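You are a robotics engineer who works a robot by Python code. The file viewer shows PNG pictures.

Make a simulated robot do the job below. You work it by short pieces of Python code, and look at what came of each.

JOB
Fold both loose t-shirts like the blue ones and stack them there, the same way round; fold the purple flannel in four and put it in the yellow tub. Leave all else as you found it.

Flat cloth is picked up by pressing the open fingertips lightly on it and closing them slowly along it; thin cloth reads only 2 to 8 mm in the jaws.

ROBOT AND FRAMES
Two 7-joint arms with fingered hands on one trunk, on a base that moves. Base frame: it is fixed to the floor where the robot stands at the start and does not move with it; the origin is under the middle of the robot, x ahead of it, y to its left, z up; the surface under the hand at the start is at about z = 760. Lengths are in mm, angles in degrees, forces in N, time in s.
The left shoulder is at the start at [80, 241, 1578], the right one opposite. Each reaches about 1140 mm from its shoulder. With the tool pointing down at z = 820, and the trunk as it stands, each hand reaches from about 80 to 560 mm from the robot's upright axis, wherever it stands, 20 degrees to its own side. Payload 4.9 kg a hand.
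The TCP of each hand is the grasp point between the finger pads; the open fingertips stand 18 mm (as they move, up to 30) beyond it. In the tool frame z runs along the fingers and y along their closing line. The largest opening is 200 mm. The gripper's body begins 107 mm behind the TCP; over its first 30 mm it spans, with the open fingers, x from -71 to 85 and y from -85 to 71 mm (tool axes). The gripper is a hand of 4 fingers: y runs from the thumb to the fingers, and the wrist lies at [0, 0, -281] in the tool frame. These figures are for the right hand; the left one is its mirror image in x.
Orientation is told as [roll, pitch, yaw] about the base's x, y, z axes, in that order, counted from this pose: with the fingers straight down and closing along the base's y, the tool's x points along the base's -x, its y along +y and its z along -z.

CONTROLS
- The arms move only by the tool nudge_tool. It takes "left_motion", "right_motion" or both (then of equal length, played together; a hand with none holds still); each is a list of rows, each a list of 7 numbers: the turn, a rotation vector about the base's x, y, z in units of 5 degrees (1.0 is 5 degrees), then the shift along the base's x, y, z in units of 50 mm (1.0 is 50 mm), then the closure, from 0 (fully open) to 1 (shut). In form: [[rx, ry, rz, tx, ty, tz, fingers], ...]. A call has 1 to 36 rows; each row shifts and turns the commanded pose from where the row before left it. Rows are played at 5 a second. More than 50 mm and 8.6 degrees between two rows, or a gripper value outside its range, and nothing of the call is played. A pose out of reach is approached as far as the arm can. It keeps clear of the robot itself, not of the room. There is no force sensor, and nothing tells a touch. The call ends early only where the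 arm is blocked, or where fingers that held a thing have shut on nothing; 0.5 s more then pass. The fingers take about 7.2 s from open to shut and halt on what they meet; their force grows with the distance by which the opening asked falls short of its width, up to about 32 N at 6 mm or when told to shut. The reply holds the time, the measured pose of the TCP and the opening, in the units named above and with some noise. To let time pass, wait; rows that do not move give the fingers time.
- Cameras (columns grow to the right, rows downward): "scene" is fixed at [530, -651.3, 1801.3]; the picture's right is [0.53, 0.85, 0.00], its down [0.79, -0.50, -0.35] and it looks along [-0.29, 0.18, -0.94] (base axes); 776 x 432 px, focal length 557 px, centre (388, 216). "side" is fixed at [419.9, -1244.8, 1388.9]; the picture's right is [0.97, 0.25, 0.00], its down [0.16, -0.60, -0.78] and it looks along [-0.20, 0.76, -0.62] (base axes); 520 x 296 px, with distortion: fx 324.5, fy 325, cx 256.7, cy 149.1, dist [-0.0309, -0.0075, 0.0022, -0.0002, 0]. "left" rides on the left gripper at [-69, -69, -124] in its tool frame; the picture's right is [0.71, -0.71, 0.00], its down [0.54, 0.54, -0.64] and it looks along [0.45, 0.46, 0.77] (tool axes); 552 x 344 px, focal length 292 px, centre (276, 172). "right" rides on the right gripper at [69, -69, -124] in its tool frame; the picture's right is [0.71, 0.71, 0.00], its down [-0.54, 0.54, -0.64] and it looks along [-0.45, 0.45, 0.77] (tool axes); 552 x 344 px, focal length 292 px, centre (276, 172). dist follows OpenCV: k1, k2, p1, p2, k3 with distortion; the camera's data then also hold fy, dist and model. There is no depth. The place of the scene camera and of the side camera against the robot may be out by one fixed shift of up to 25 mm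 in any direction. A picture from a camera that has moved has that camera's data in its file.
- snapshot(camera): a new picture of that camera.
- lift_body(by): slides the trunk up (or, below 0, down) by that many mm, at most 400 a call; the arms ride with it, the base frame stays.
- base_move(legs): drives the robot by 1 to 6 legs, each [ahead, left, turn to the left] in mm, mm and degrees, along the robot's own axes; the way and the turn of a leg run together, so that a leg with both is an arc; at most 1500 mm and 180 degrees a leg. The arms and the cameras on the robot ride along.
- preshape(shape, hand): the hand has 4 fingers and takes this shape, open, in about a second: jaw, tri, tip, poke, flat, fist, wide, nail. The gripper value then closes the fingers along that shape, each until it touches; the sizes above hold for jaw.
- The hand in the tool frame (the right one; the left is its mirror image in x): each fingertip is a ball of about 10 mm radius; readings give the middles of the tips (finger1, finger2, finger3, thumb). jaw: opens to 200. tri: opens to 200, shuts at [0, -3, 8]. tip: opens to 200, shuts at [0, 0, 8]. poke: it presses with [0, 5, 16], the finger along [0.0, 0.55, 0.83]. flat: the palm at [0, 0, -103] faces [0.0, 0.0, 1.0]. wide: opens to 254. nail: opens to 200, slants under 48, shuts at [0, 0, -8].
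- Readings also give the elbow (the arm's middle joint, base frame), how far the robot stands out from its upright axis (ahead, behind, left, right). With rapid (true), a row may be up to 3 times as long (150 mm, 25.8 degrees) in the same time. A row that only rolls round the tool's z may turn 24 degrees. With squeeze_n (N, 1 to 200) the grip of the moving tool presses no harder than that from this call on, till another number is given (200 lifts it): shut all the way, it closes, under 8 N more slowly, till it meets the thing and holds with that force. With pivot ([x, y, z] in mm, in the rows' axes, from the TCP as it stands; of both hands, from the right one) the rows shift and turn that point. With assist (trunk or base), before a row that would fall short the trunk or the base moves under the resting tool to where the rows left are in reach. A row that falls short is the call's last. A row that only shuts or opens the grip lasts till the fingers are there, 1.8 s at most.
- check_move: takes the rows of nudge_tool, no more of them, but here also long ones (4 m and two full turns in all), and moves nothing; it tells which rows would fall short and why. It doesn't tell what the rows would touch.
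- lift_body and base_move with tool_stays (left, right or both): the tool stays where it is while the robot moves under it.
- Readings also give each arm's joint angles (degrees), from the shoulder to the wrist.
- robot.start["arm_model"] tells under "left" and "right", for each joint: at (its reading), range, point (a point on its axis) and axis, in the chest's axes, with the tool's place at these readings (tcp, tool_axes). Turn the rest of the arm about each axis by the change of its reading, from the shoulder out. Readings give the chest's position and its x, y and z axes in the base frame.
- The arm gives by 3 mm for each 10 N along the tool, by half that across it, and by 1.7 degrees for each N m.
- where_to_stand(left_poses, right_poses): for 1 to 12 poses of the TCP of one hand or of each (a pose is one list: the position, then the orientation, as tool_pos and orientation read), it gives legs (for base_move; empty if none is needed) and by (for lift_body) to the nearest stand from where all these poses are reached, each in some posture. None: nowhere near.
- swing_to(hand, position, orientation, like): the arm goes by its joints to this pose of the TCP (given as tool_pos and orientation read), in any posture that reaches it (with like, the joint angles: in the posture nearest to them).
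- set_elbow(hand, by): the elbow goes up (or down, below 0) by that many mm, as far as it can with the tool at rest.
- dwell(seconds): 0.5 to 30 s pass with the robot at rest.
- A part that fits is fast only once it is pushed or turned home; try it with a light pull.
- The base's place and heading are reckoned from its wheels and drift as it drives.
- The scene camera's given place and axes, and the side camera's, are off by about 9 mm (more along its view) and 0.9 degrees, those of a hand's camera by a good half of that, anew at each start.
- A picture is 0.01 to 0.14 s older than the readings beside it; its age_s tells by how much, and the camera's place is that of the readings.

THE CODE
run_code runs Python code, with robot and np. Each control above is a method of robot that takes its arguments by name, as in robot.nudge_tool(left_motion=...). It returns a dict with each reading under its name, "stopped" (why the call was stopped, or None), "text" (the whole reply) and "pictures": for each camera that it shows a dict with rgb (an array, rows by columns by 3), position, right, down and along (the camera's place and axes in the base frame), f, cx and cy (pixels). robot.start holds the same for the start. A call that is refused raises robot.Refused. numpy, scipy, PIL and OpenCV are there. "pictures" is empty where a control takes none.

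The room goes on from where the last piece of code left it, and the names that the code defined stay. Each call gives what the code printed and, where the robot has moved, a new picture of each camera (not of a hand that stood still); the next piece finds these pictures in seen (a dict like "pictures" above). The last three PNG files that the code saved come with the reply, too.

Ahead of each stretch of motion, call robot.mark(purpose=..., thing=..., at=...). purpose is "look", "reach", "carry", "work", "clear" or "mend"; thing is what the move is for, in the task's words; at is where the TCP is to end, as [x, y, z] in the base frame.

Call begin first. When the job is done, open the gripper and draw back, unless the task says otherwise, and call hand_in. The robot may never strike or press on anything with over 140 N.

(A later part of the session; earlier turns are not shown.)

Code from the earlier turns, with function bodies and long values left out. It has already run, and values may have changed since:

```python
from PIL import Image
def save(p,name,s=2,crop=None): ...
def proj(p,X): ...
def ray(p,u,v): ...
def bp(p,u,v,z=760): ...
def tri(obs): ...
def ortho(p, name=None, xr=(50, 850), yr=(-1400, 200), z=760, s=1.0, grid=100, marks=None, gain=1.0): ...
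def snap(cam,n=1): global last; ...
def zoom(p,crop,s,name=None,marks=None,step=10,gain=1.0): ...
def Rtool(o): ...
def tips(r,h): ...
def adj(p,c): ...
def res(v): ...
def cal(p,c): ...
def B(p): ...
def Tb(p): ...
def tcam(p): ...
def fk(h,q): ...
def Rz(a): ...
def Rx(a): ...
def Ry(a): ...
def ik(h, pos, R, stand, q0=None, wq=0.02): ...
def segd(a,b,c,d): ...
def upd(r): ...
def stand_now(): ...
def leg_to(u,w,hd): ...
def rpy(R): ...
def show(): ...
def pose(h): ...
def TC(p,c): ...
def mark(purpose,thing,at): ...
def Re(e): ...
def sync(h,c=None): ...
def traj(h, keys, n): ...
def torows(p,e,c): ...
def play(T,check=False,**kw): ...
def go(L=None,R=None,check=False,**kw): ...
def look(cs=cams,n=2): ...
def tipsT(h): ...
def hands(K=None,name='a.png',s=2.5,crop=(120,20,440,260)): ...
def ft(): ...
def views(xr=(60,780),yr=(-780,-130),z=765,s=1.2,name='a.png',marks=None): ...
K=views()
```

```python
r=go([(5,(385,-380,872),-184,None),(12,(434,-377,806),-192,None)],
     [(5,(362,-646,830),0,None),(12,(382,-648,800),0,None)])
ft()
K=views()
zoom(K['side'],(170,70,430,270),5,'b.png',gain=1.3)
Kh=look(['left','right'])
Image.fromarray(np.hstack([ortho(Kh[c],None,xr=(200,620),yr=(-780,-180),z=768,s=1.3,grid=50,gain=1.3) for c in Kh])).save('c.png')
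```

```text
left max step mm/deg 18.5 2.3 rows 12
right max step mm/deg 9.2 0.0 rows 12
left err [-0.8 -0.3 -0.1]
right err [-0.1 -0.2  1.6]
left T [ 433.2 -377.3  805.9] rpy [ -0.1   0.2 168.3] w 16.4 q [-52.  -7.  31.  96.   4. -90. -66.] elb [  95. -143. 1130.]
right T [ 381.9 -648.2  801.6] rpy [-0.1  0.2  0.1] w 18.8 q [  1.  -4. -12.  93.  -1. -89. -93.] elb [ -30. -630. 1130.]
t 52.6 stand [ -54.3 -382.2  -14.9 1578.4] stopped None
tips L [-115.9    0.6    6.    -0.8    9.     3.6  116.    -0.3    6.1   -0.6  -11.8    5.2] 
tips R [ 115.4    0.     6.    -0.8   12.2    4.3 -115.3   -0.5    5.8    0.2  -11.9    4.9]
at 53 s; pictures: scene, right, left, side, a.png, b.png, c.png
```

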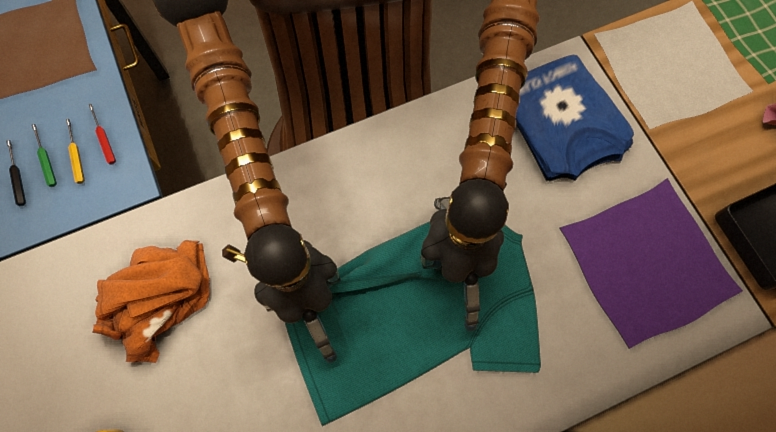

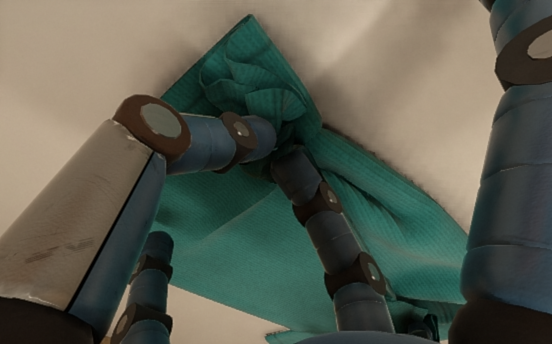

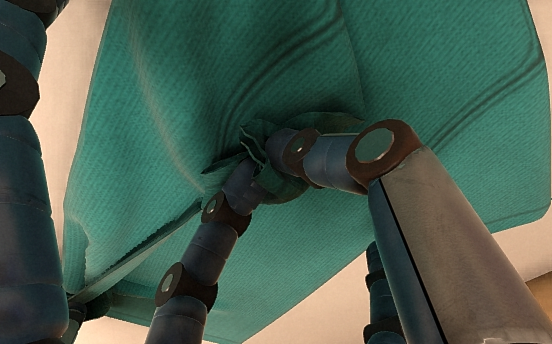

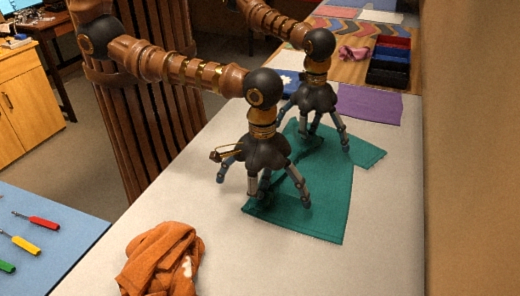

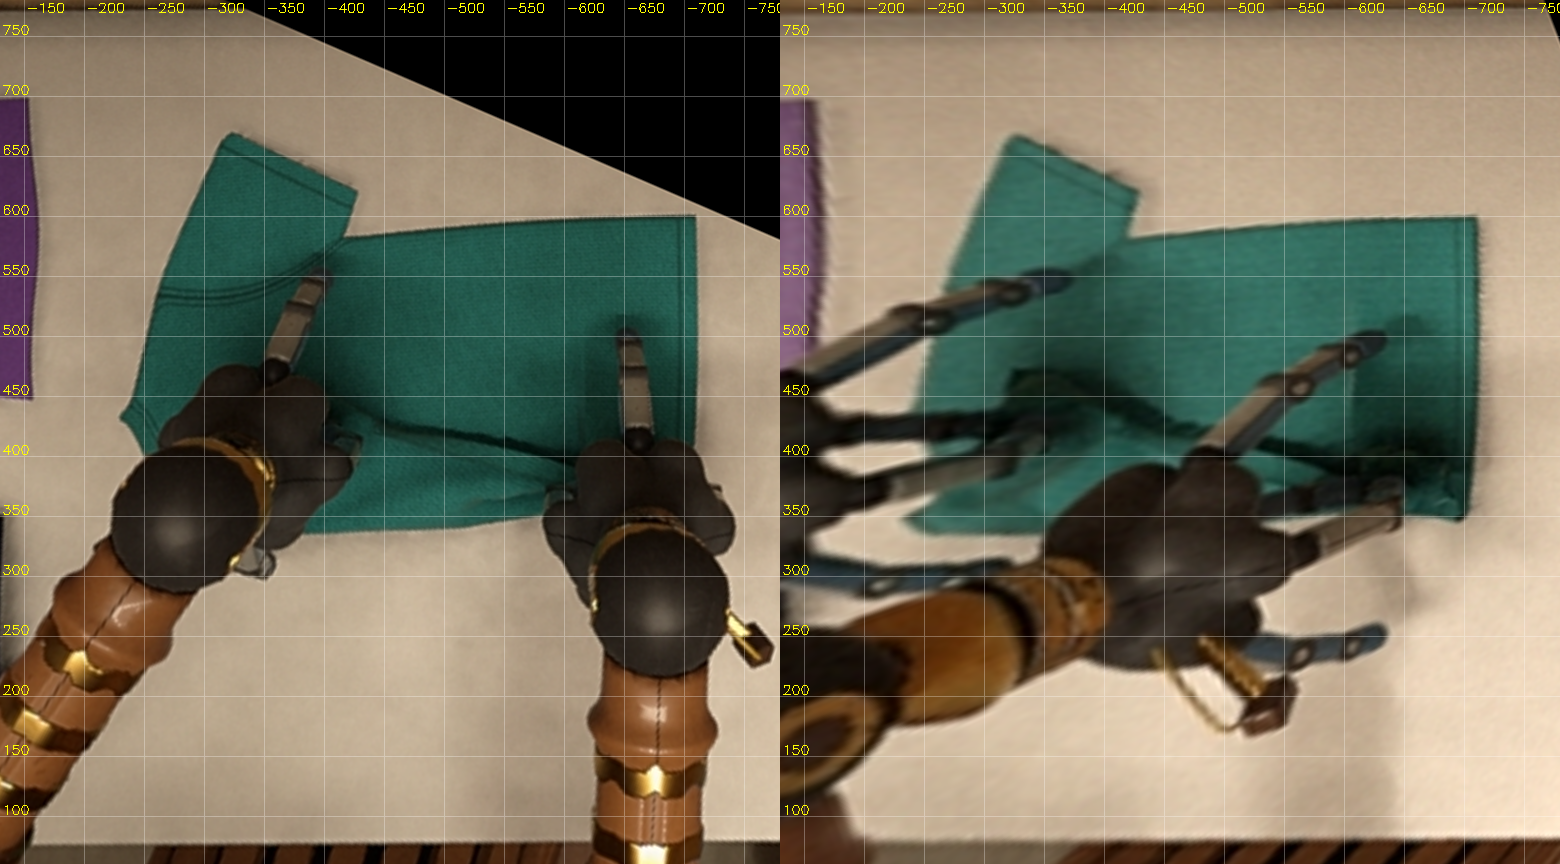

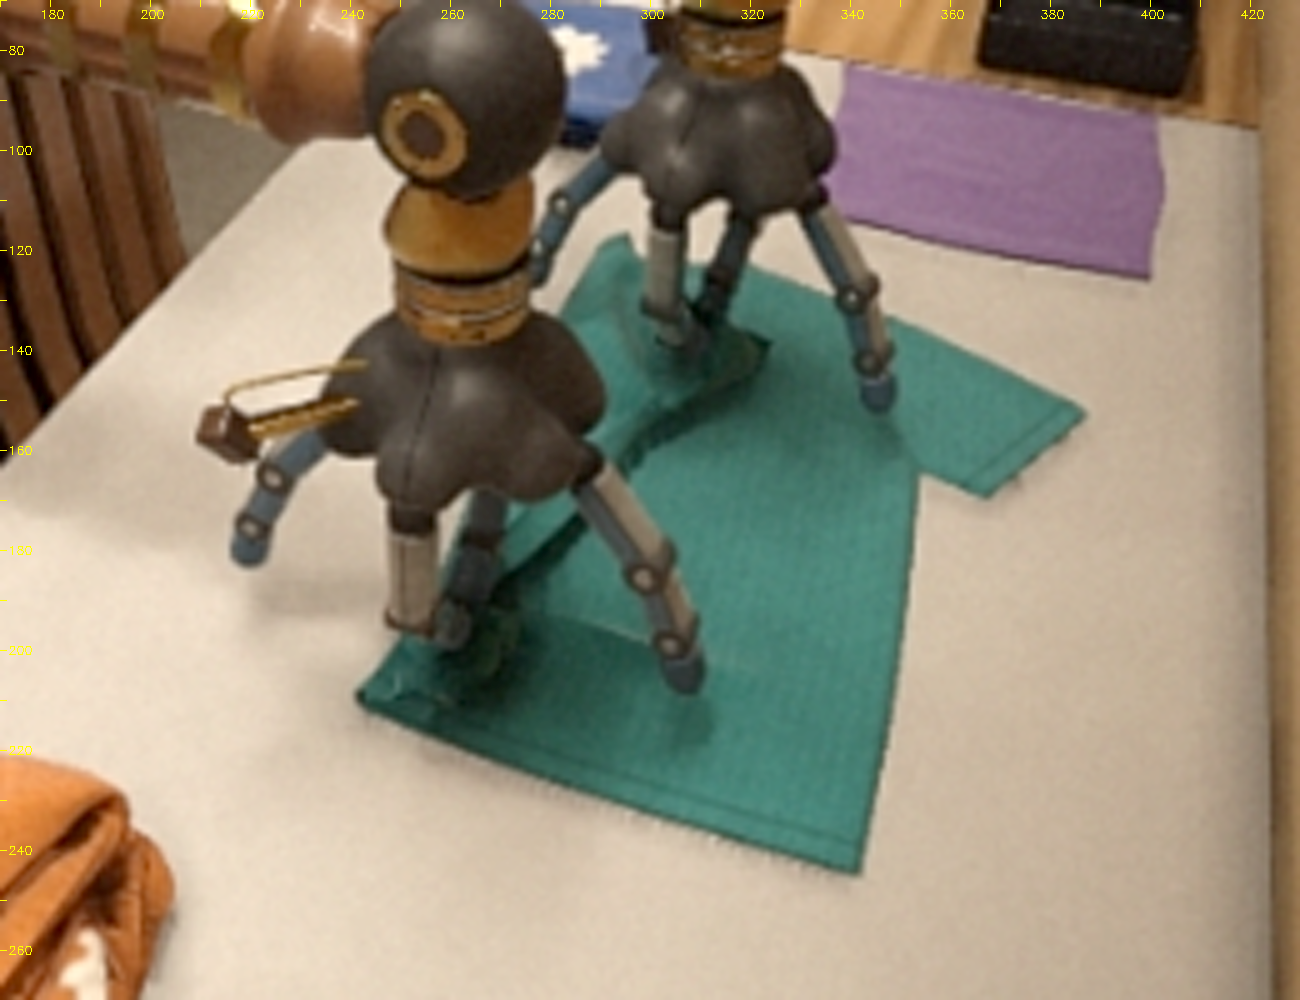

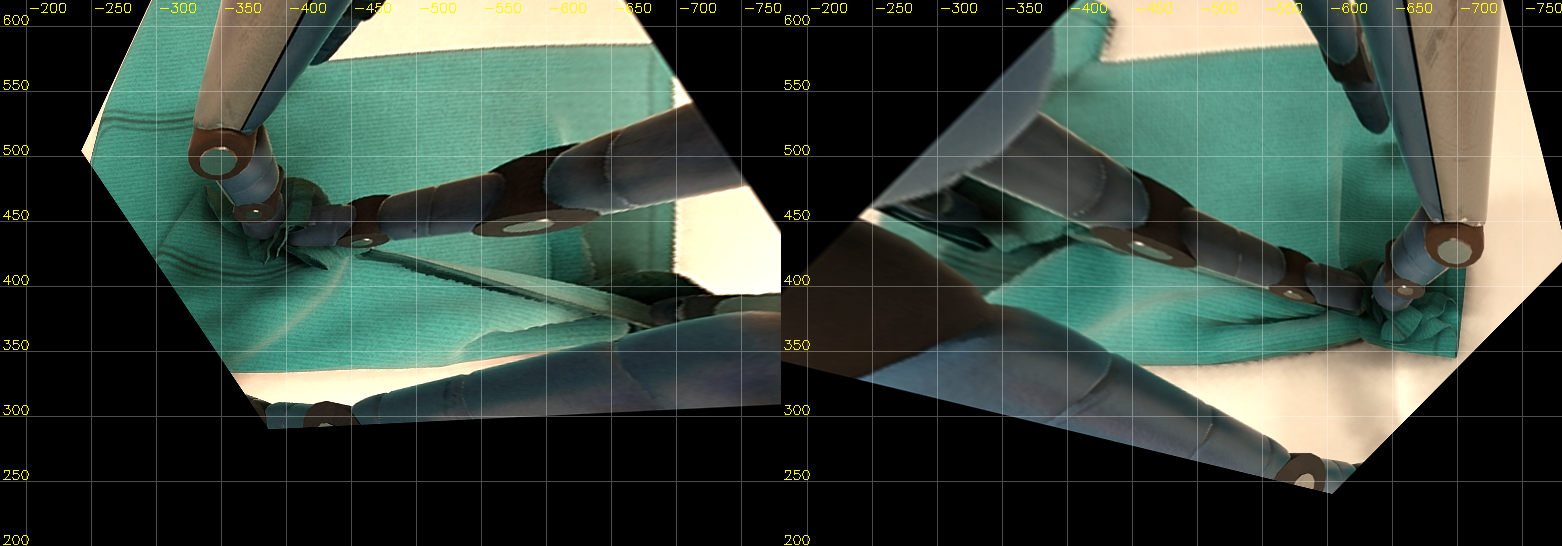

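```python
mark('mend','green t-shirt',(275,-394,868))
r=go([(6,(365,-386,880),-178,None),(12,(300,-392,885),-165,None),(15,(272,-394,868),-162,None)],
     [(6,(348,-638,835),0,None),(12,(318,-632,824),0,None),(15,(302,-630,812),0,None)])
ft()
K=views()
def hviews(xr=(200,620),yr=(-780,-180),z=768,s=1.3,name='c.png',marks=None):
    Kh=look(['left','right'])
    Image.fromarray(np.hstack([ortho(Kh[c],None,xr=xr,yr=yr,z=z,s=s,grid=50,gain=1.3,marks=marks) for c in Kh])).save(name); return Kh
zoom(K['side'],(170,70,430,270),5,'b.png',gain=1.3)
Kh=hviews(z=765)
```

```text
left max step mm/deg 23.2 3.1 rows 15
right max step mm/deg 11.5 0.0 rows 15
left err [-0.6 -0.7  0.4]
right err [-0.2 -0.6  1.2]
left T [ 271.4 -394.7  868.4] rpy [   0.1   -0.2 -162.1] w 16.4 q [-53. -21.  12. 117.   4. -96. -15.] elb [  44.  -52. 1147.]
right T [ 301.8 -630.6  813.2] rpy [-0.1  0.2  0.1] w 18.8 q [ -0. -15. -11. 104.  -3. -90. -94.] elb [-109. -609. 1136.]
t 56.1 stand [ -54.3 -382.2  -14.9 1578.6] stopped None
tips L [-115.9    0.6    6.    -0.8    9.     3.6  116.    -0.3    6.1   -0.6  -11.8    5.2] 
tips R [ 115.4    0.     6.     0.2   10.2    2.8 -115.3   -0.5    5.8    0.2  -11.9    4.9]
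at 56 s; pictures: scene, right, left, side, a.png, b.png, c.png
```

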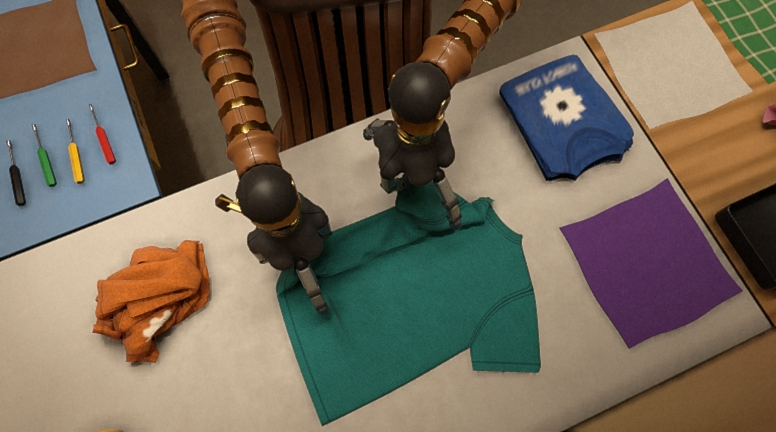

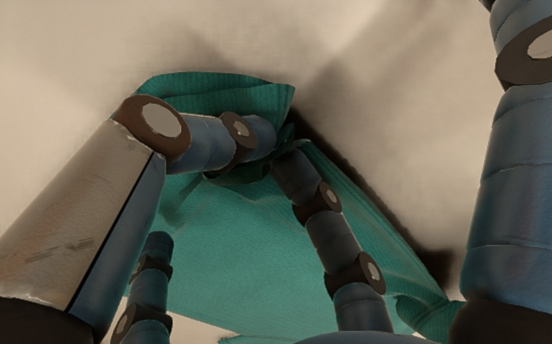

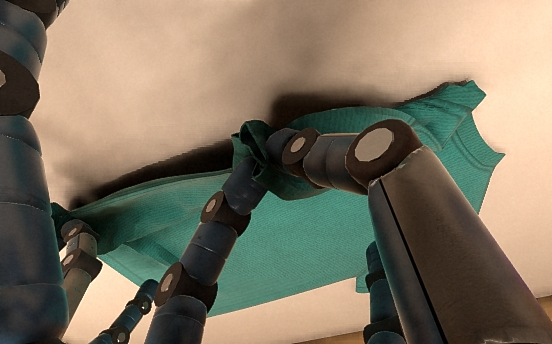

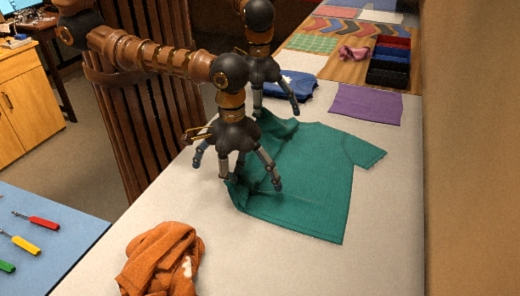

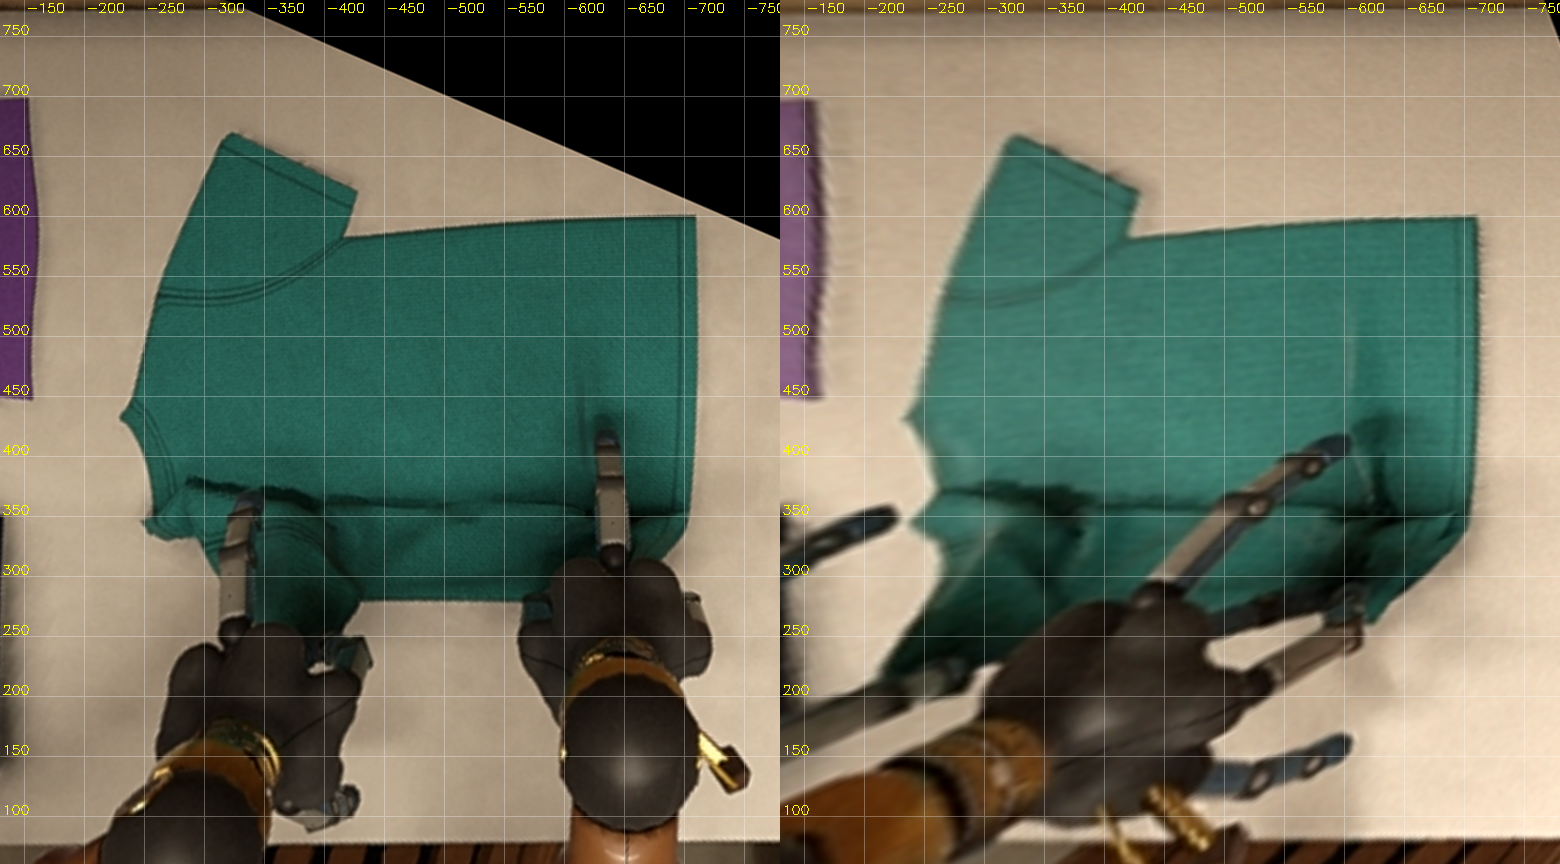

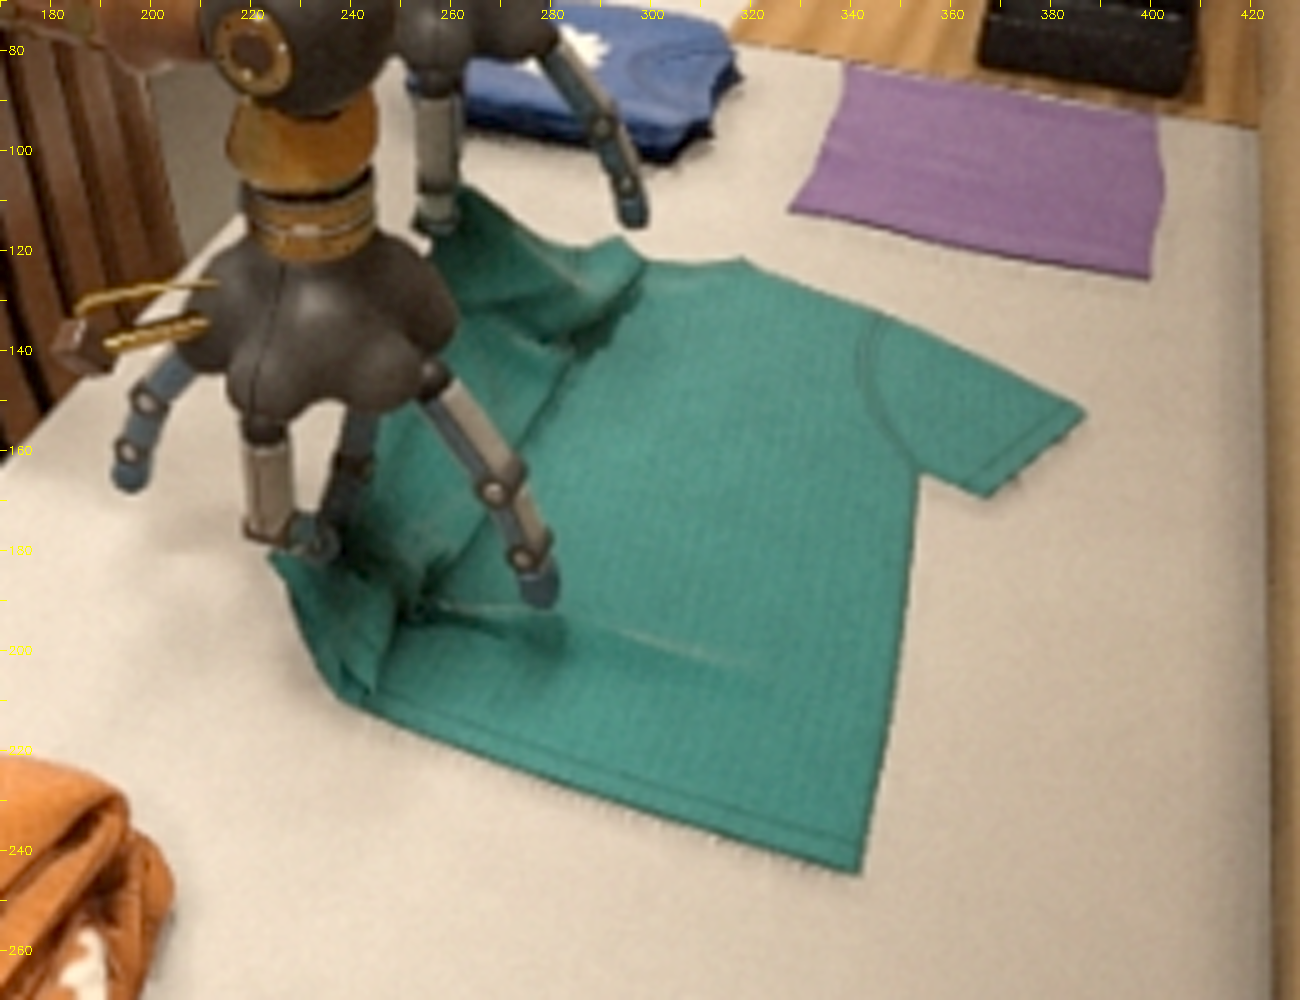

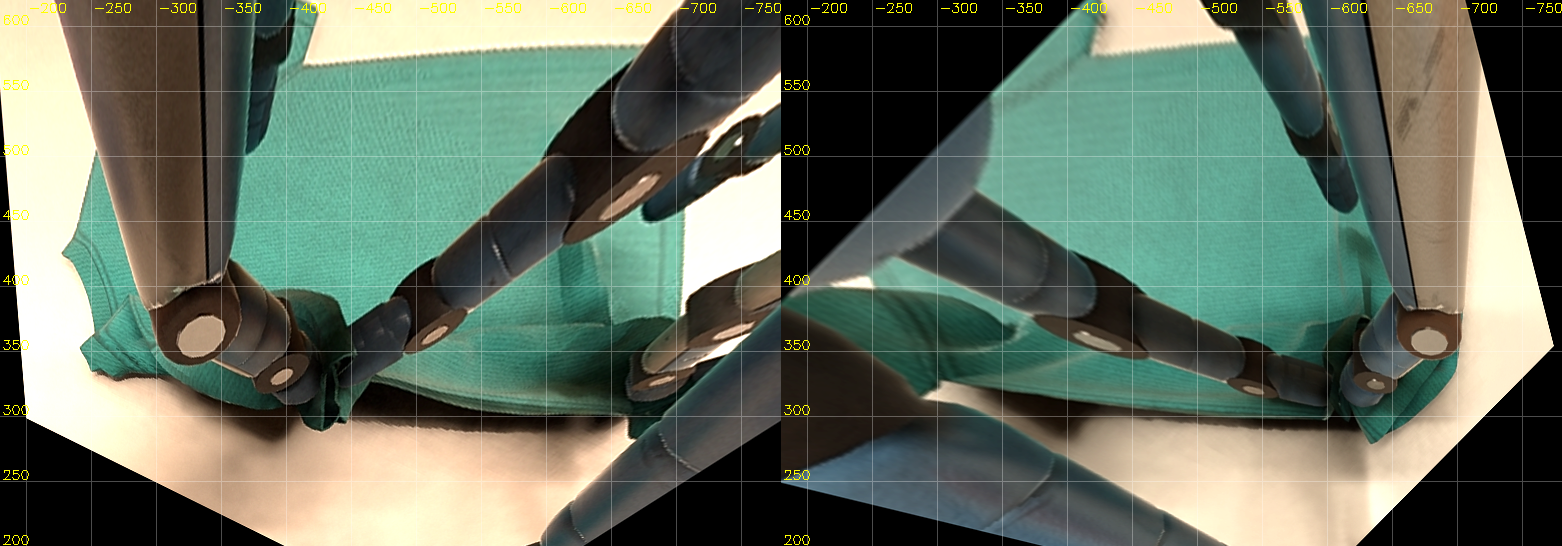

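```python
mark('mend','green t-shirt',(172,-408,800))
r=go([(5,(222,-400,835),-160,None),(11,(172,-408,800),-158,None)],
     [(5,(276,-632,804),0,None),(11,(252,-636,795),0,None)])
ft()
K=views()
zoom(K['side'],(170,70,430,270),5,'b.png',gain=1.3)
```

```text
left max step mm/deg 15.8 0.5 rows 11
right max step mm/deg 7.2 0.0 rows 11
left err [-0.3 -0.3  0.1]
right err [-0.3 -0.6  0.9]
left T [ 171.7 -408.3  800.1] rpy [   0.     0.  -157.8] w 16.4 q [-55. -25.  -0. 110.  -0. -85.   2.] elb [  31.  -30. 1156.]
right T [ 251.7 -636.6  795.9] rpy [-0.1  0.2  0.2] w 18.8 q [ -0. -21.  -9. 106.  -3. -86. -96.] elb [-154. -600. 1146.]
t 58.8 stand [ -54.3 -382.2  -14.9 1579.1] stopped None
tips L [-115.9    0.6    6.    -0.8    9.     3.6  116.    -0.3    6.1   -0.6  -11.8    5.2] 
tips R [ 115.4    0.     6.     0.2   10.2    2.8 -115.3   -0.5    5.8    0.2  -11.9    4.9]
at 59 s; pictures: scene, right, left, side, a.png, b.png
```

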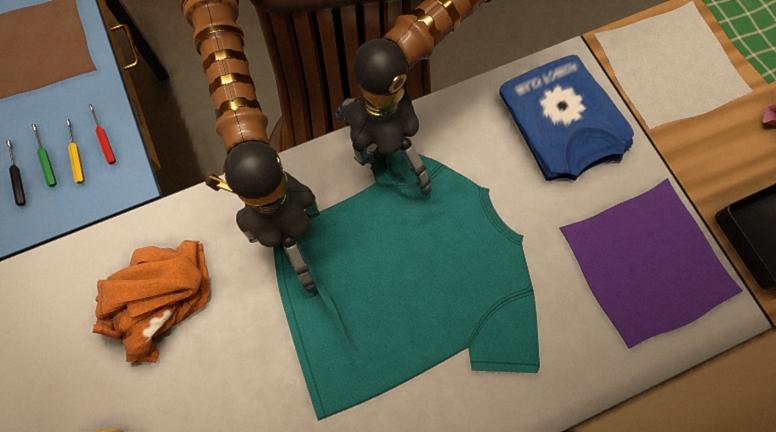

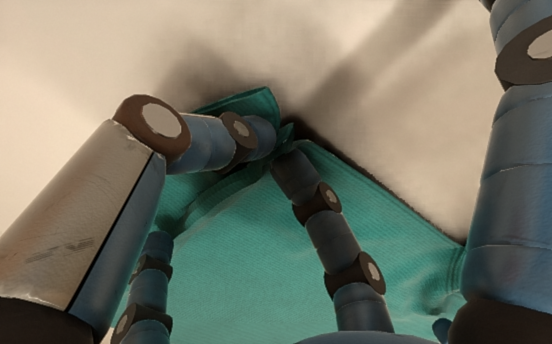

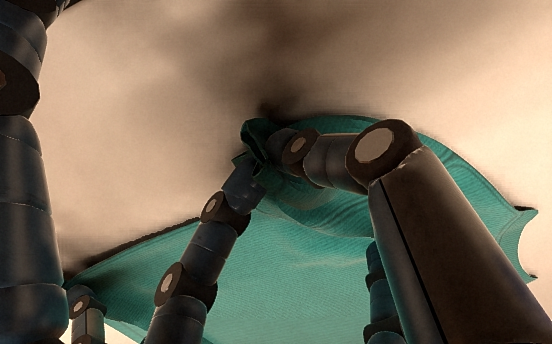

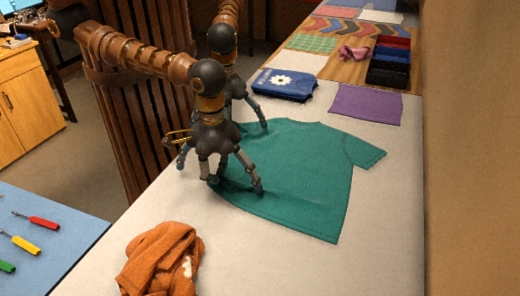

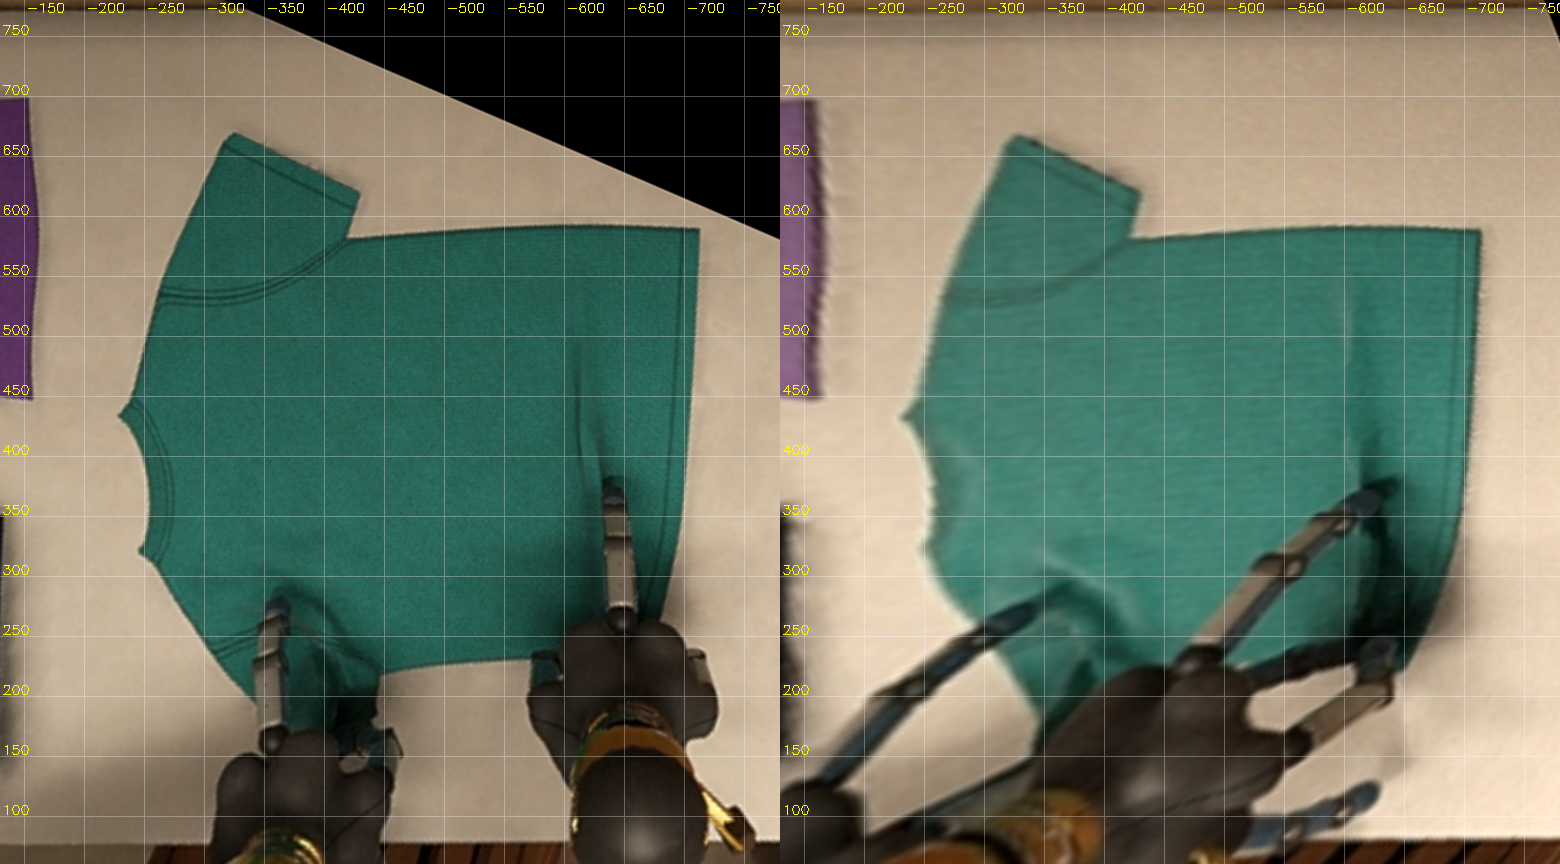

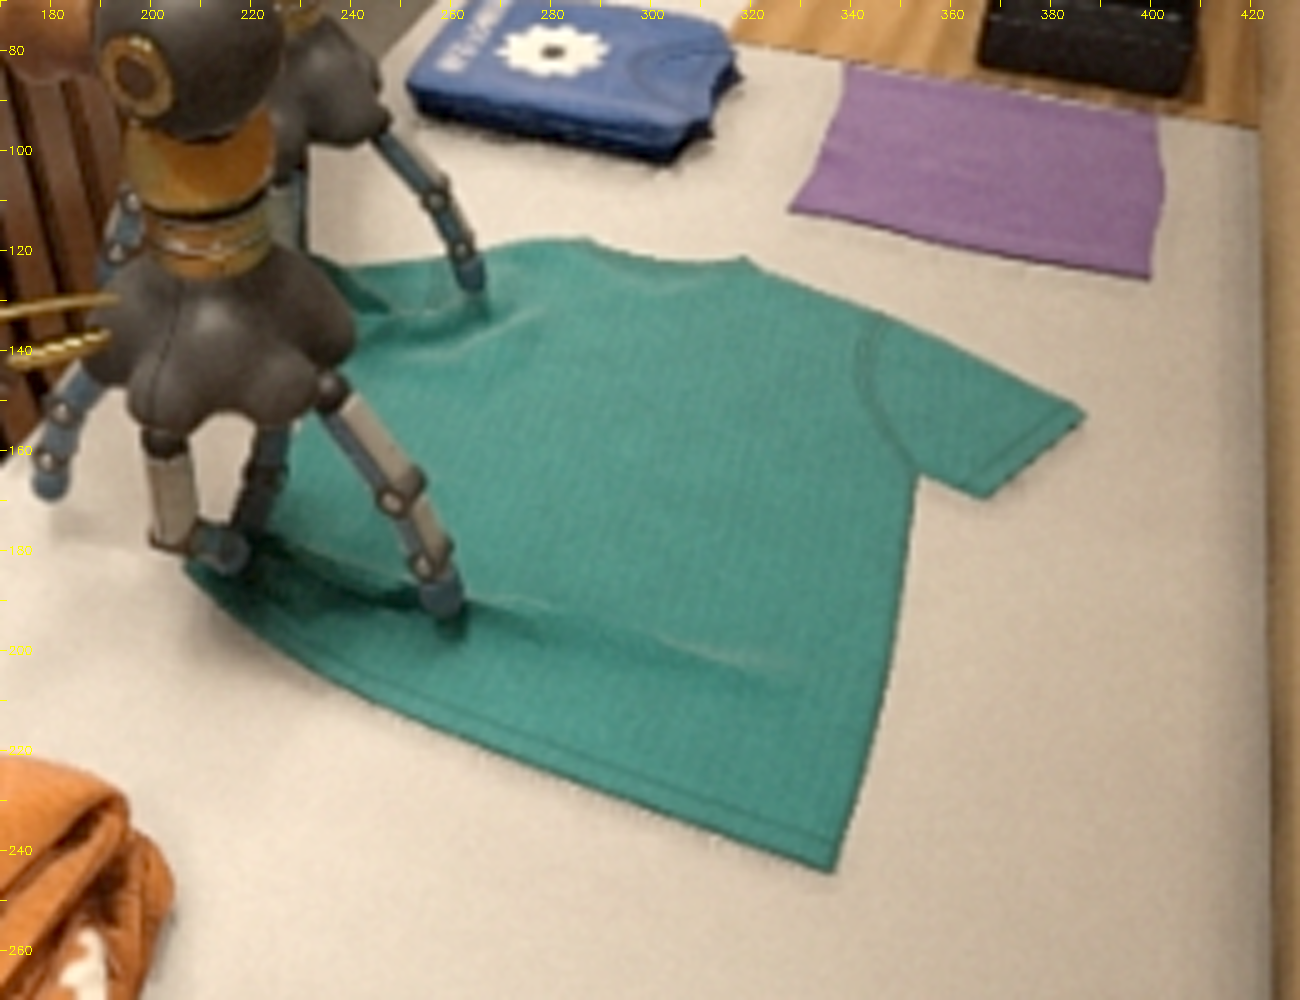

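```python
mark('work','green t-shirt',(380,-402,802))
r=go([(4,(208,-407,836),-162,None),(10,(298,-405,856),-173,None),(14,(350,-403,836),-182,None),(18,(380,-402,802),-186,None)],
     [(4,(268,-636,806),0,None),(10,(310,-636,816),0,None),(14,(338,-636,808),0,None),(18,(356,-636,796),0,None)])
ft()
K=views()
zoom(K['side'],(170,70,430,270),5,'b.png',gain=1.3)
Kh=hviews(z=768)
```

```text
left max step mm/deg 16.8 2.5 rows 18
right max step mm/deg 7.8 0.0 rows 18
left err [ 0.2 -0.6  0.2]
right err [-0.3 -0.4  1. ]
left T [ 380.2 -402.6  802.2] rpy [  0.2   0.1 174.2] w 16.4 q [-55. -11.  25.  99.   5. -89. -51.] elb [  84. -119. 1133.]
right T [ 355.7 -636.4  797. ] rpy [-0.1  0.3  0.2] w 18.8 q [ -1.  -7. -11.  96.  -2. -89. -93.] elb [ -56. -624. 1130.]
t 63.0 stand [ -54.3 -382.2  -14.9 1578.7] stopped None
tips L [-115.9    0.6    6.    -0.8    9.     3.6  116.    -0.3    6.1   -0.6  -11.8    5.2] 
tips R [ 115.4    0.     6.     0.2   10.2    2.8 -115.3   -0.5    5.8    0.2  -11.9    4.9]
at 63 s; pictures: scene, right, left, side, a.png, b.png, c.png
```

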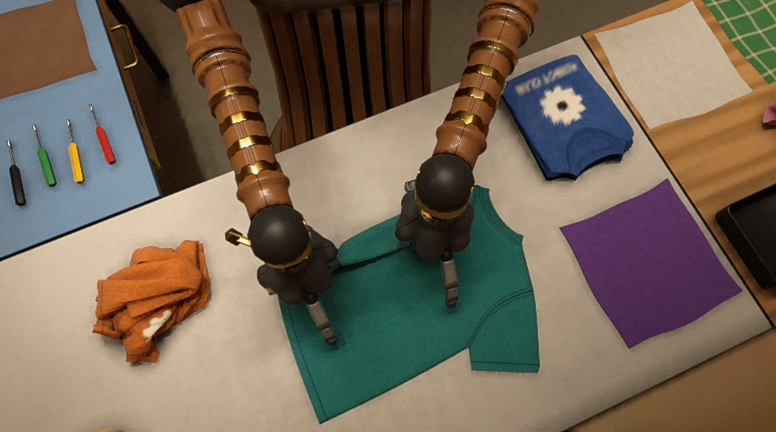

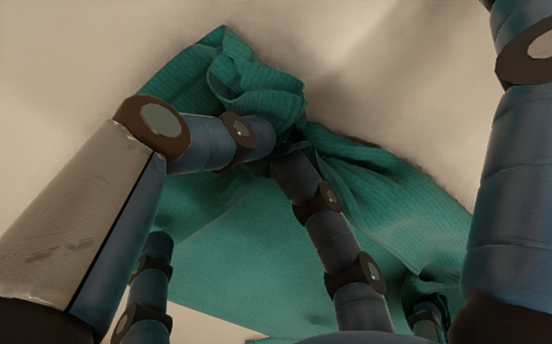

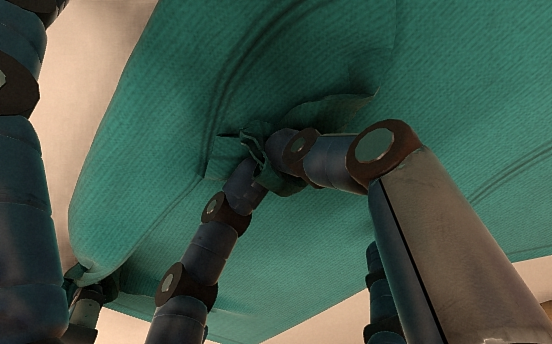

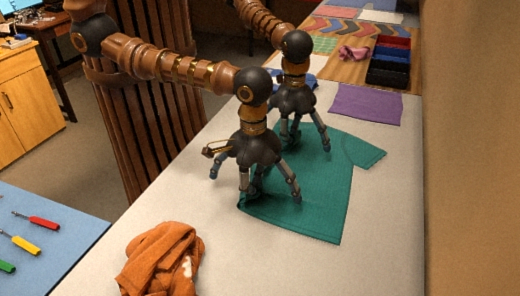

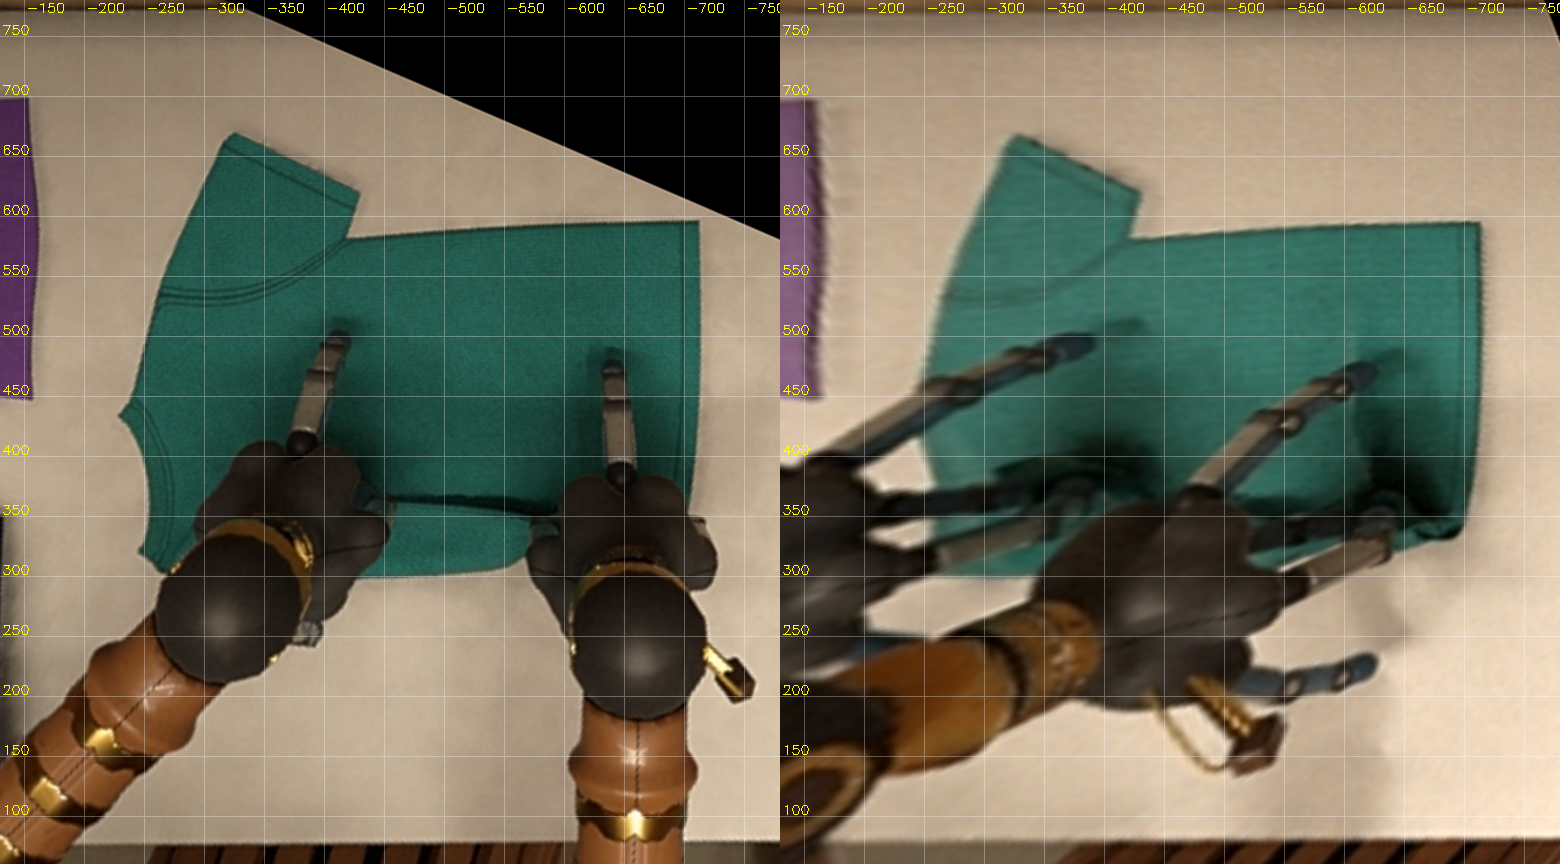

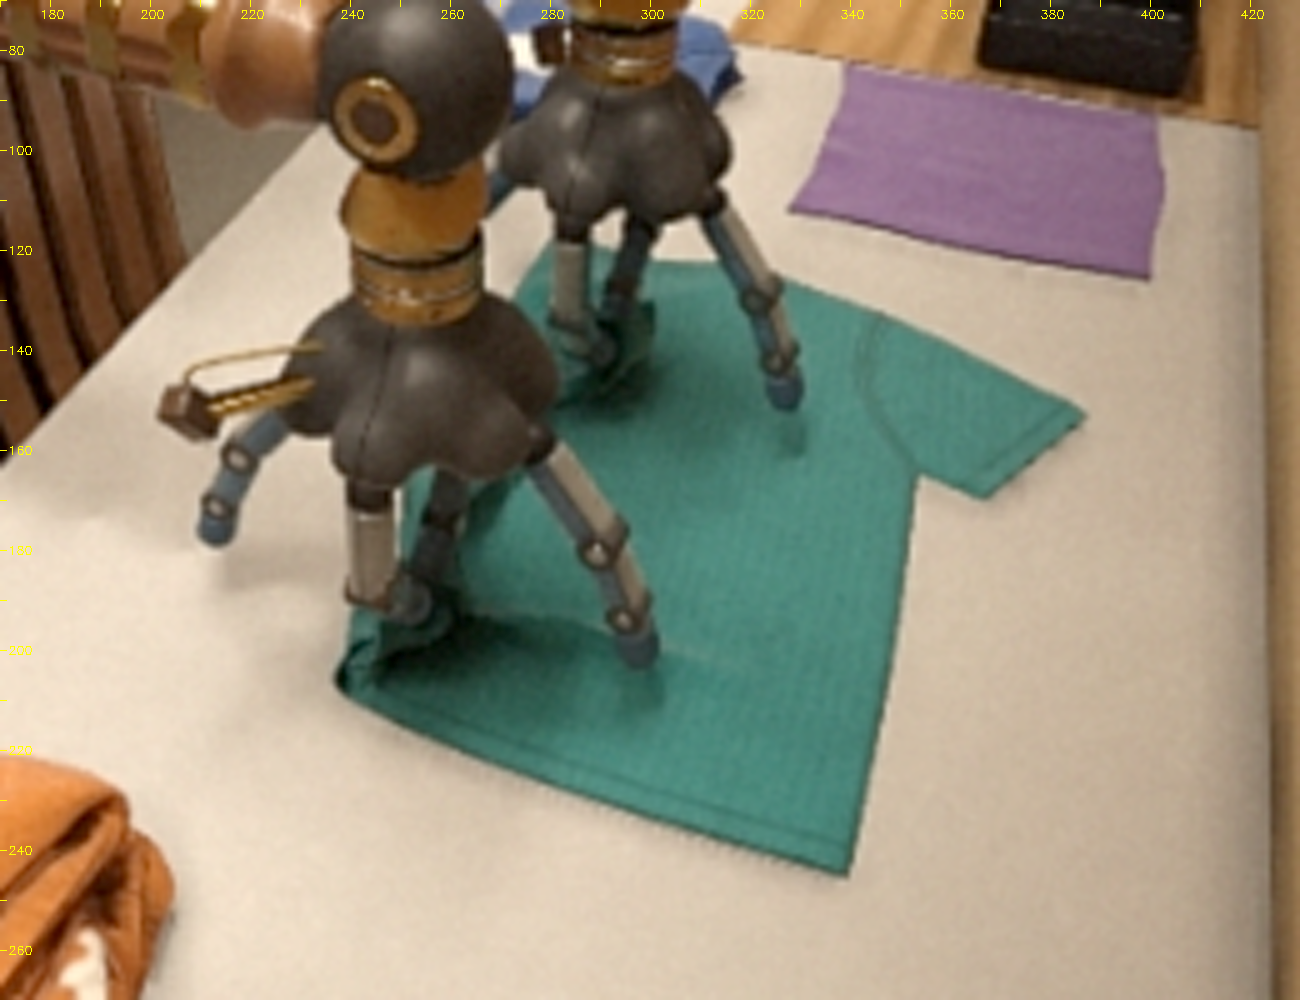

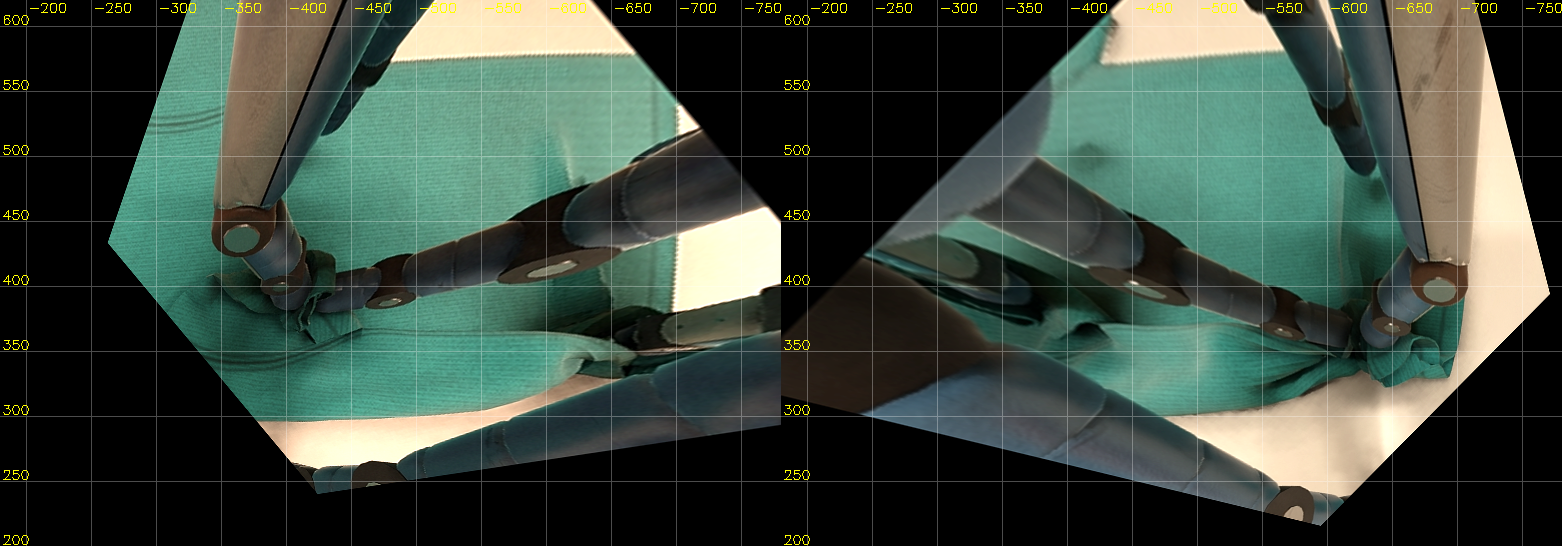

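```python
mark('clear','green t-shirt',(395,-400,850))
r=go([(8,(384,-402,800),None,0.75),(13,(400,-400,850),None,0.62)],
     [(8,(358,-640,795),None,0.75),(13,(372,-640,850),None,0.6)])
ft()
K=views()
Kh=hviews(z=768)
```

```text
left max step mm/deg 15.5 0.0 rows 13
right max step mm/deg 16.8 0.0 rows 13
left err [ 0.7 -0.6  0. ]
right err [ 0.2 -0.5  0.8]
left T [ 400.7 -400.6  850. ] rpy [  0.2   0.2 174.2] w 74.4 q [-53.  -9.  27. 104.   4. -95. -54.] elb [  87. -129. 1132.]
right T [ 372.2 -640.5  850.8] rpy [-0.1  0.2  0.1] w 79.2 q [ -1.  -6. -11. 102.  -1. -96. -93.] elb [ -42. -627. 1130.]
t 67.6 stand [ -54.3 -382.2  -14.9 1578.7] stopped None
tips L [-146.1    0.1  -13.9    0.4   48.1    9.   146.6   -0.4  -12.7    0.5  -46.4    8.5] 
tips R [ 147.     0.6  -14.2    0.1   50.2    7.7 -145.8    0.   -12.6   -0.2  -49.6    7.9]
at 68 s; pictures: scene, right, left, side, a.png, c.png
```

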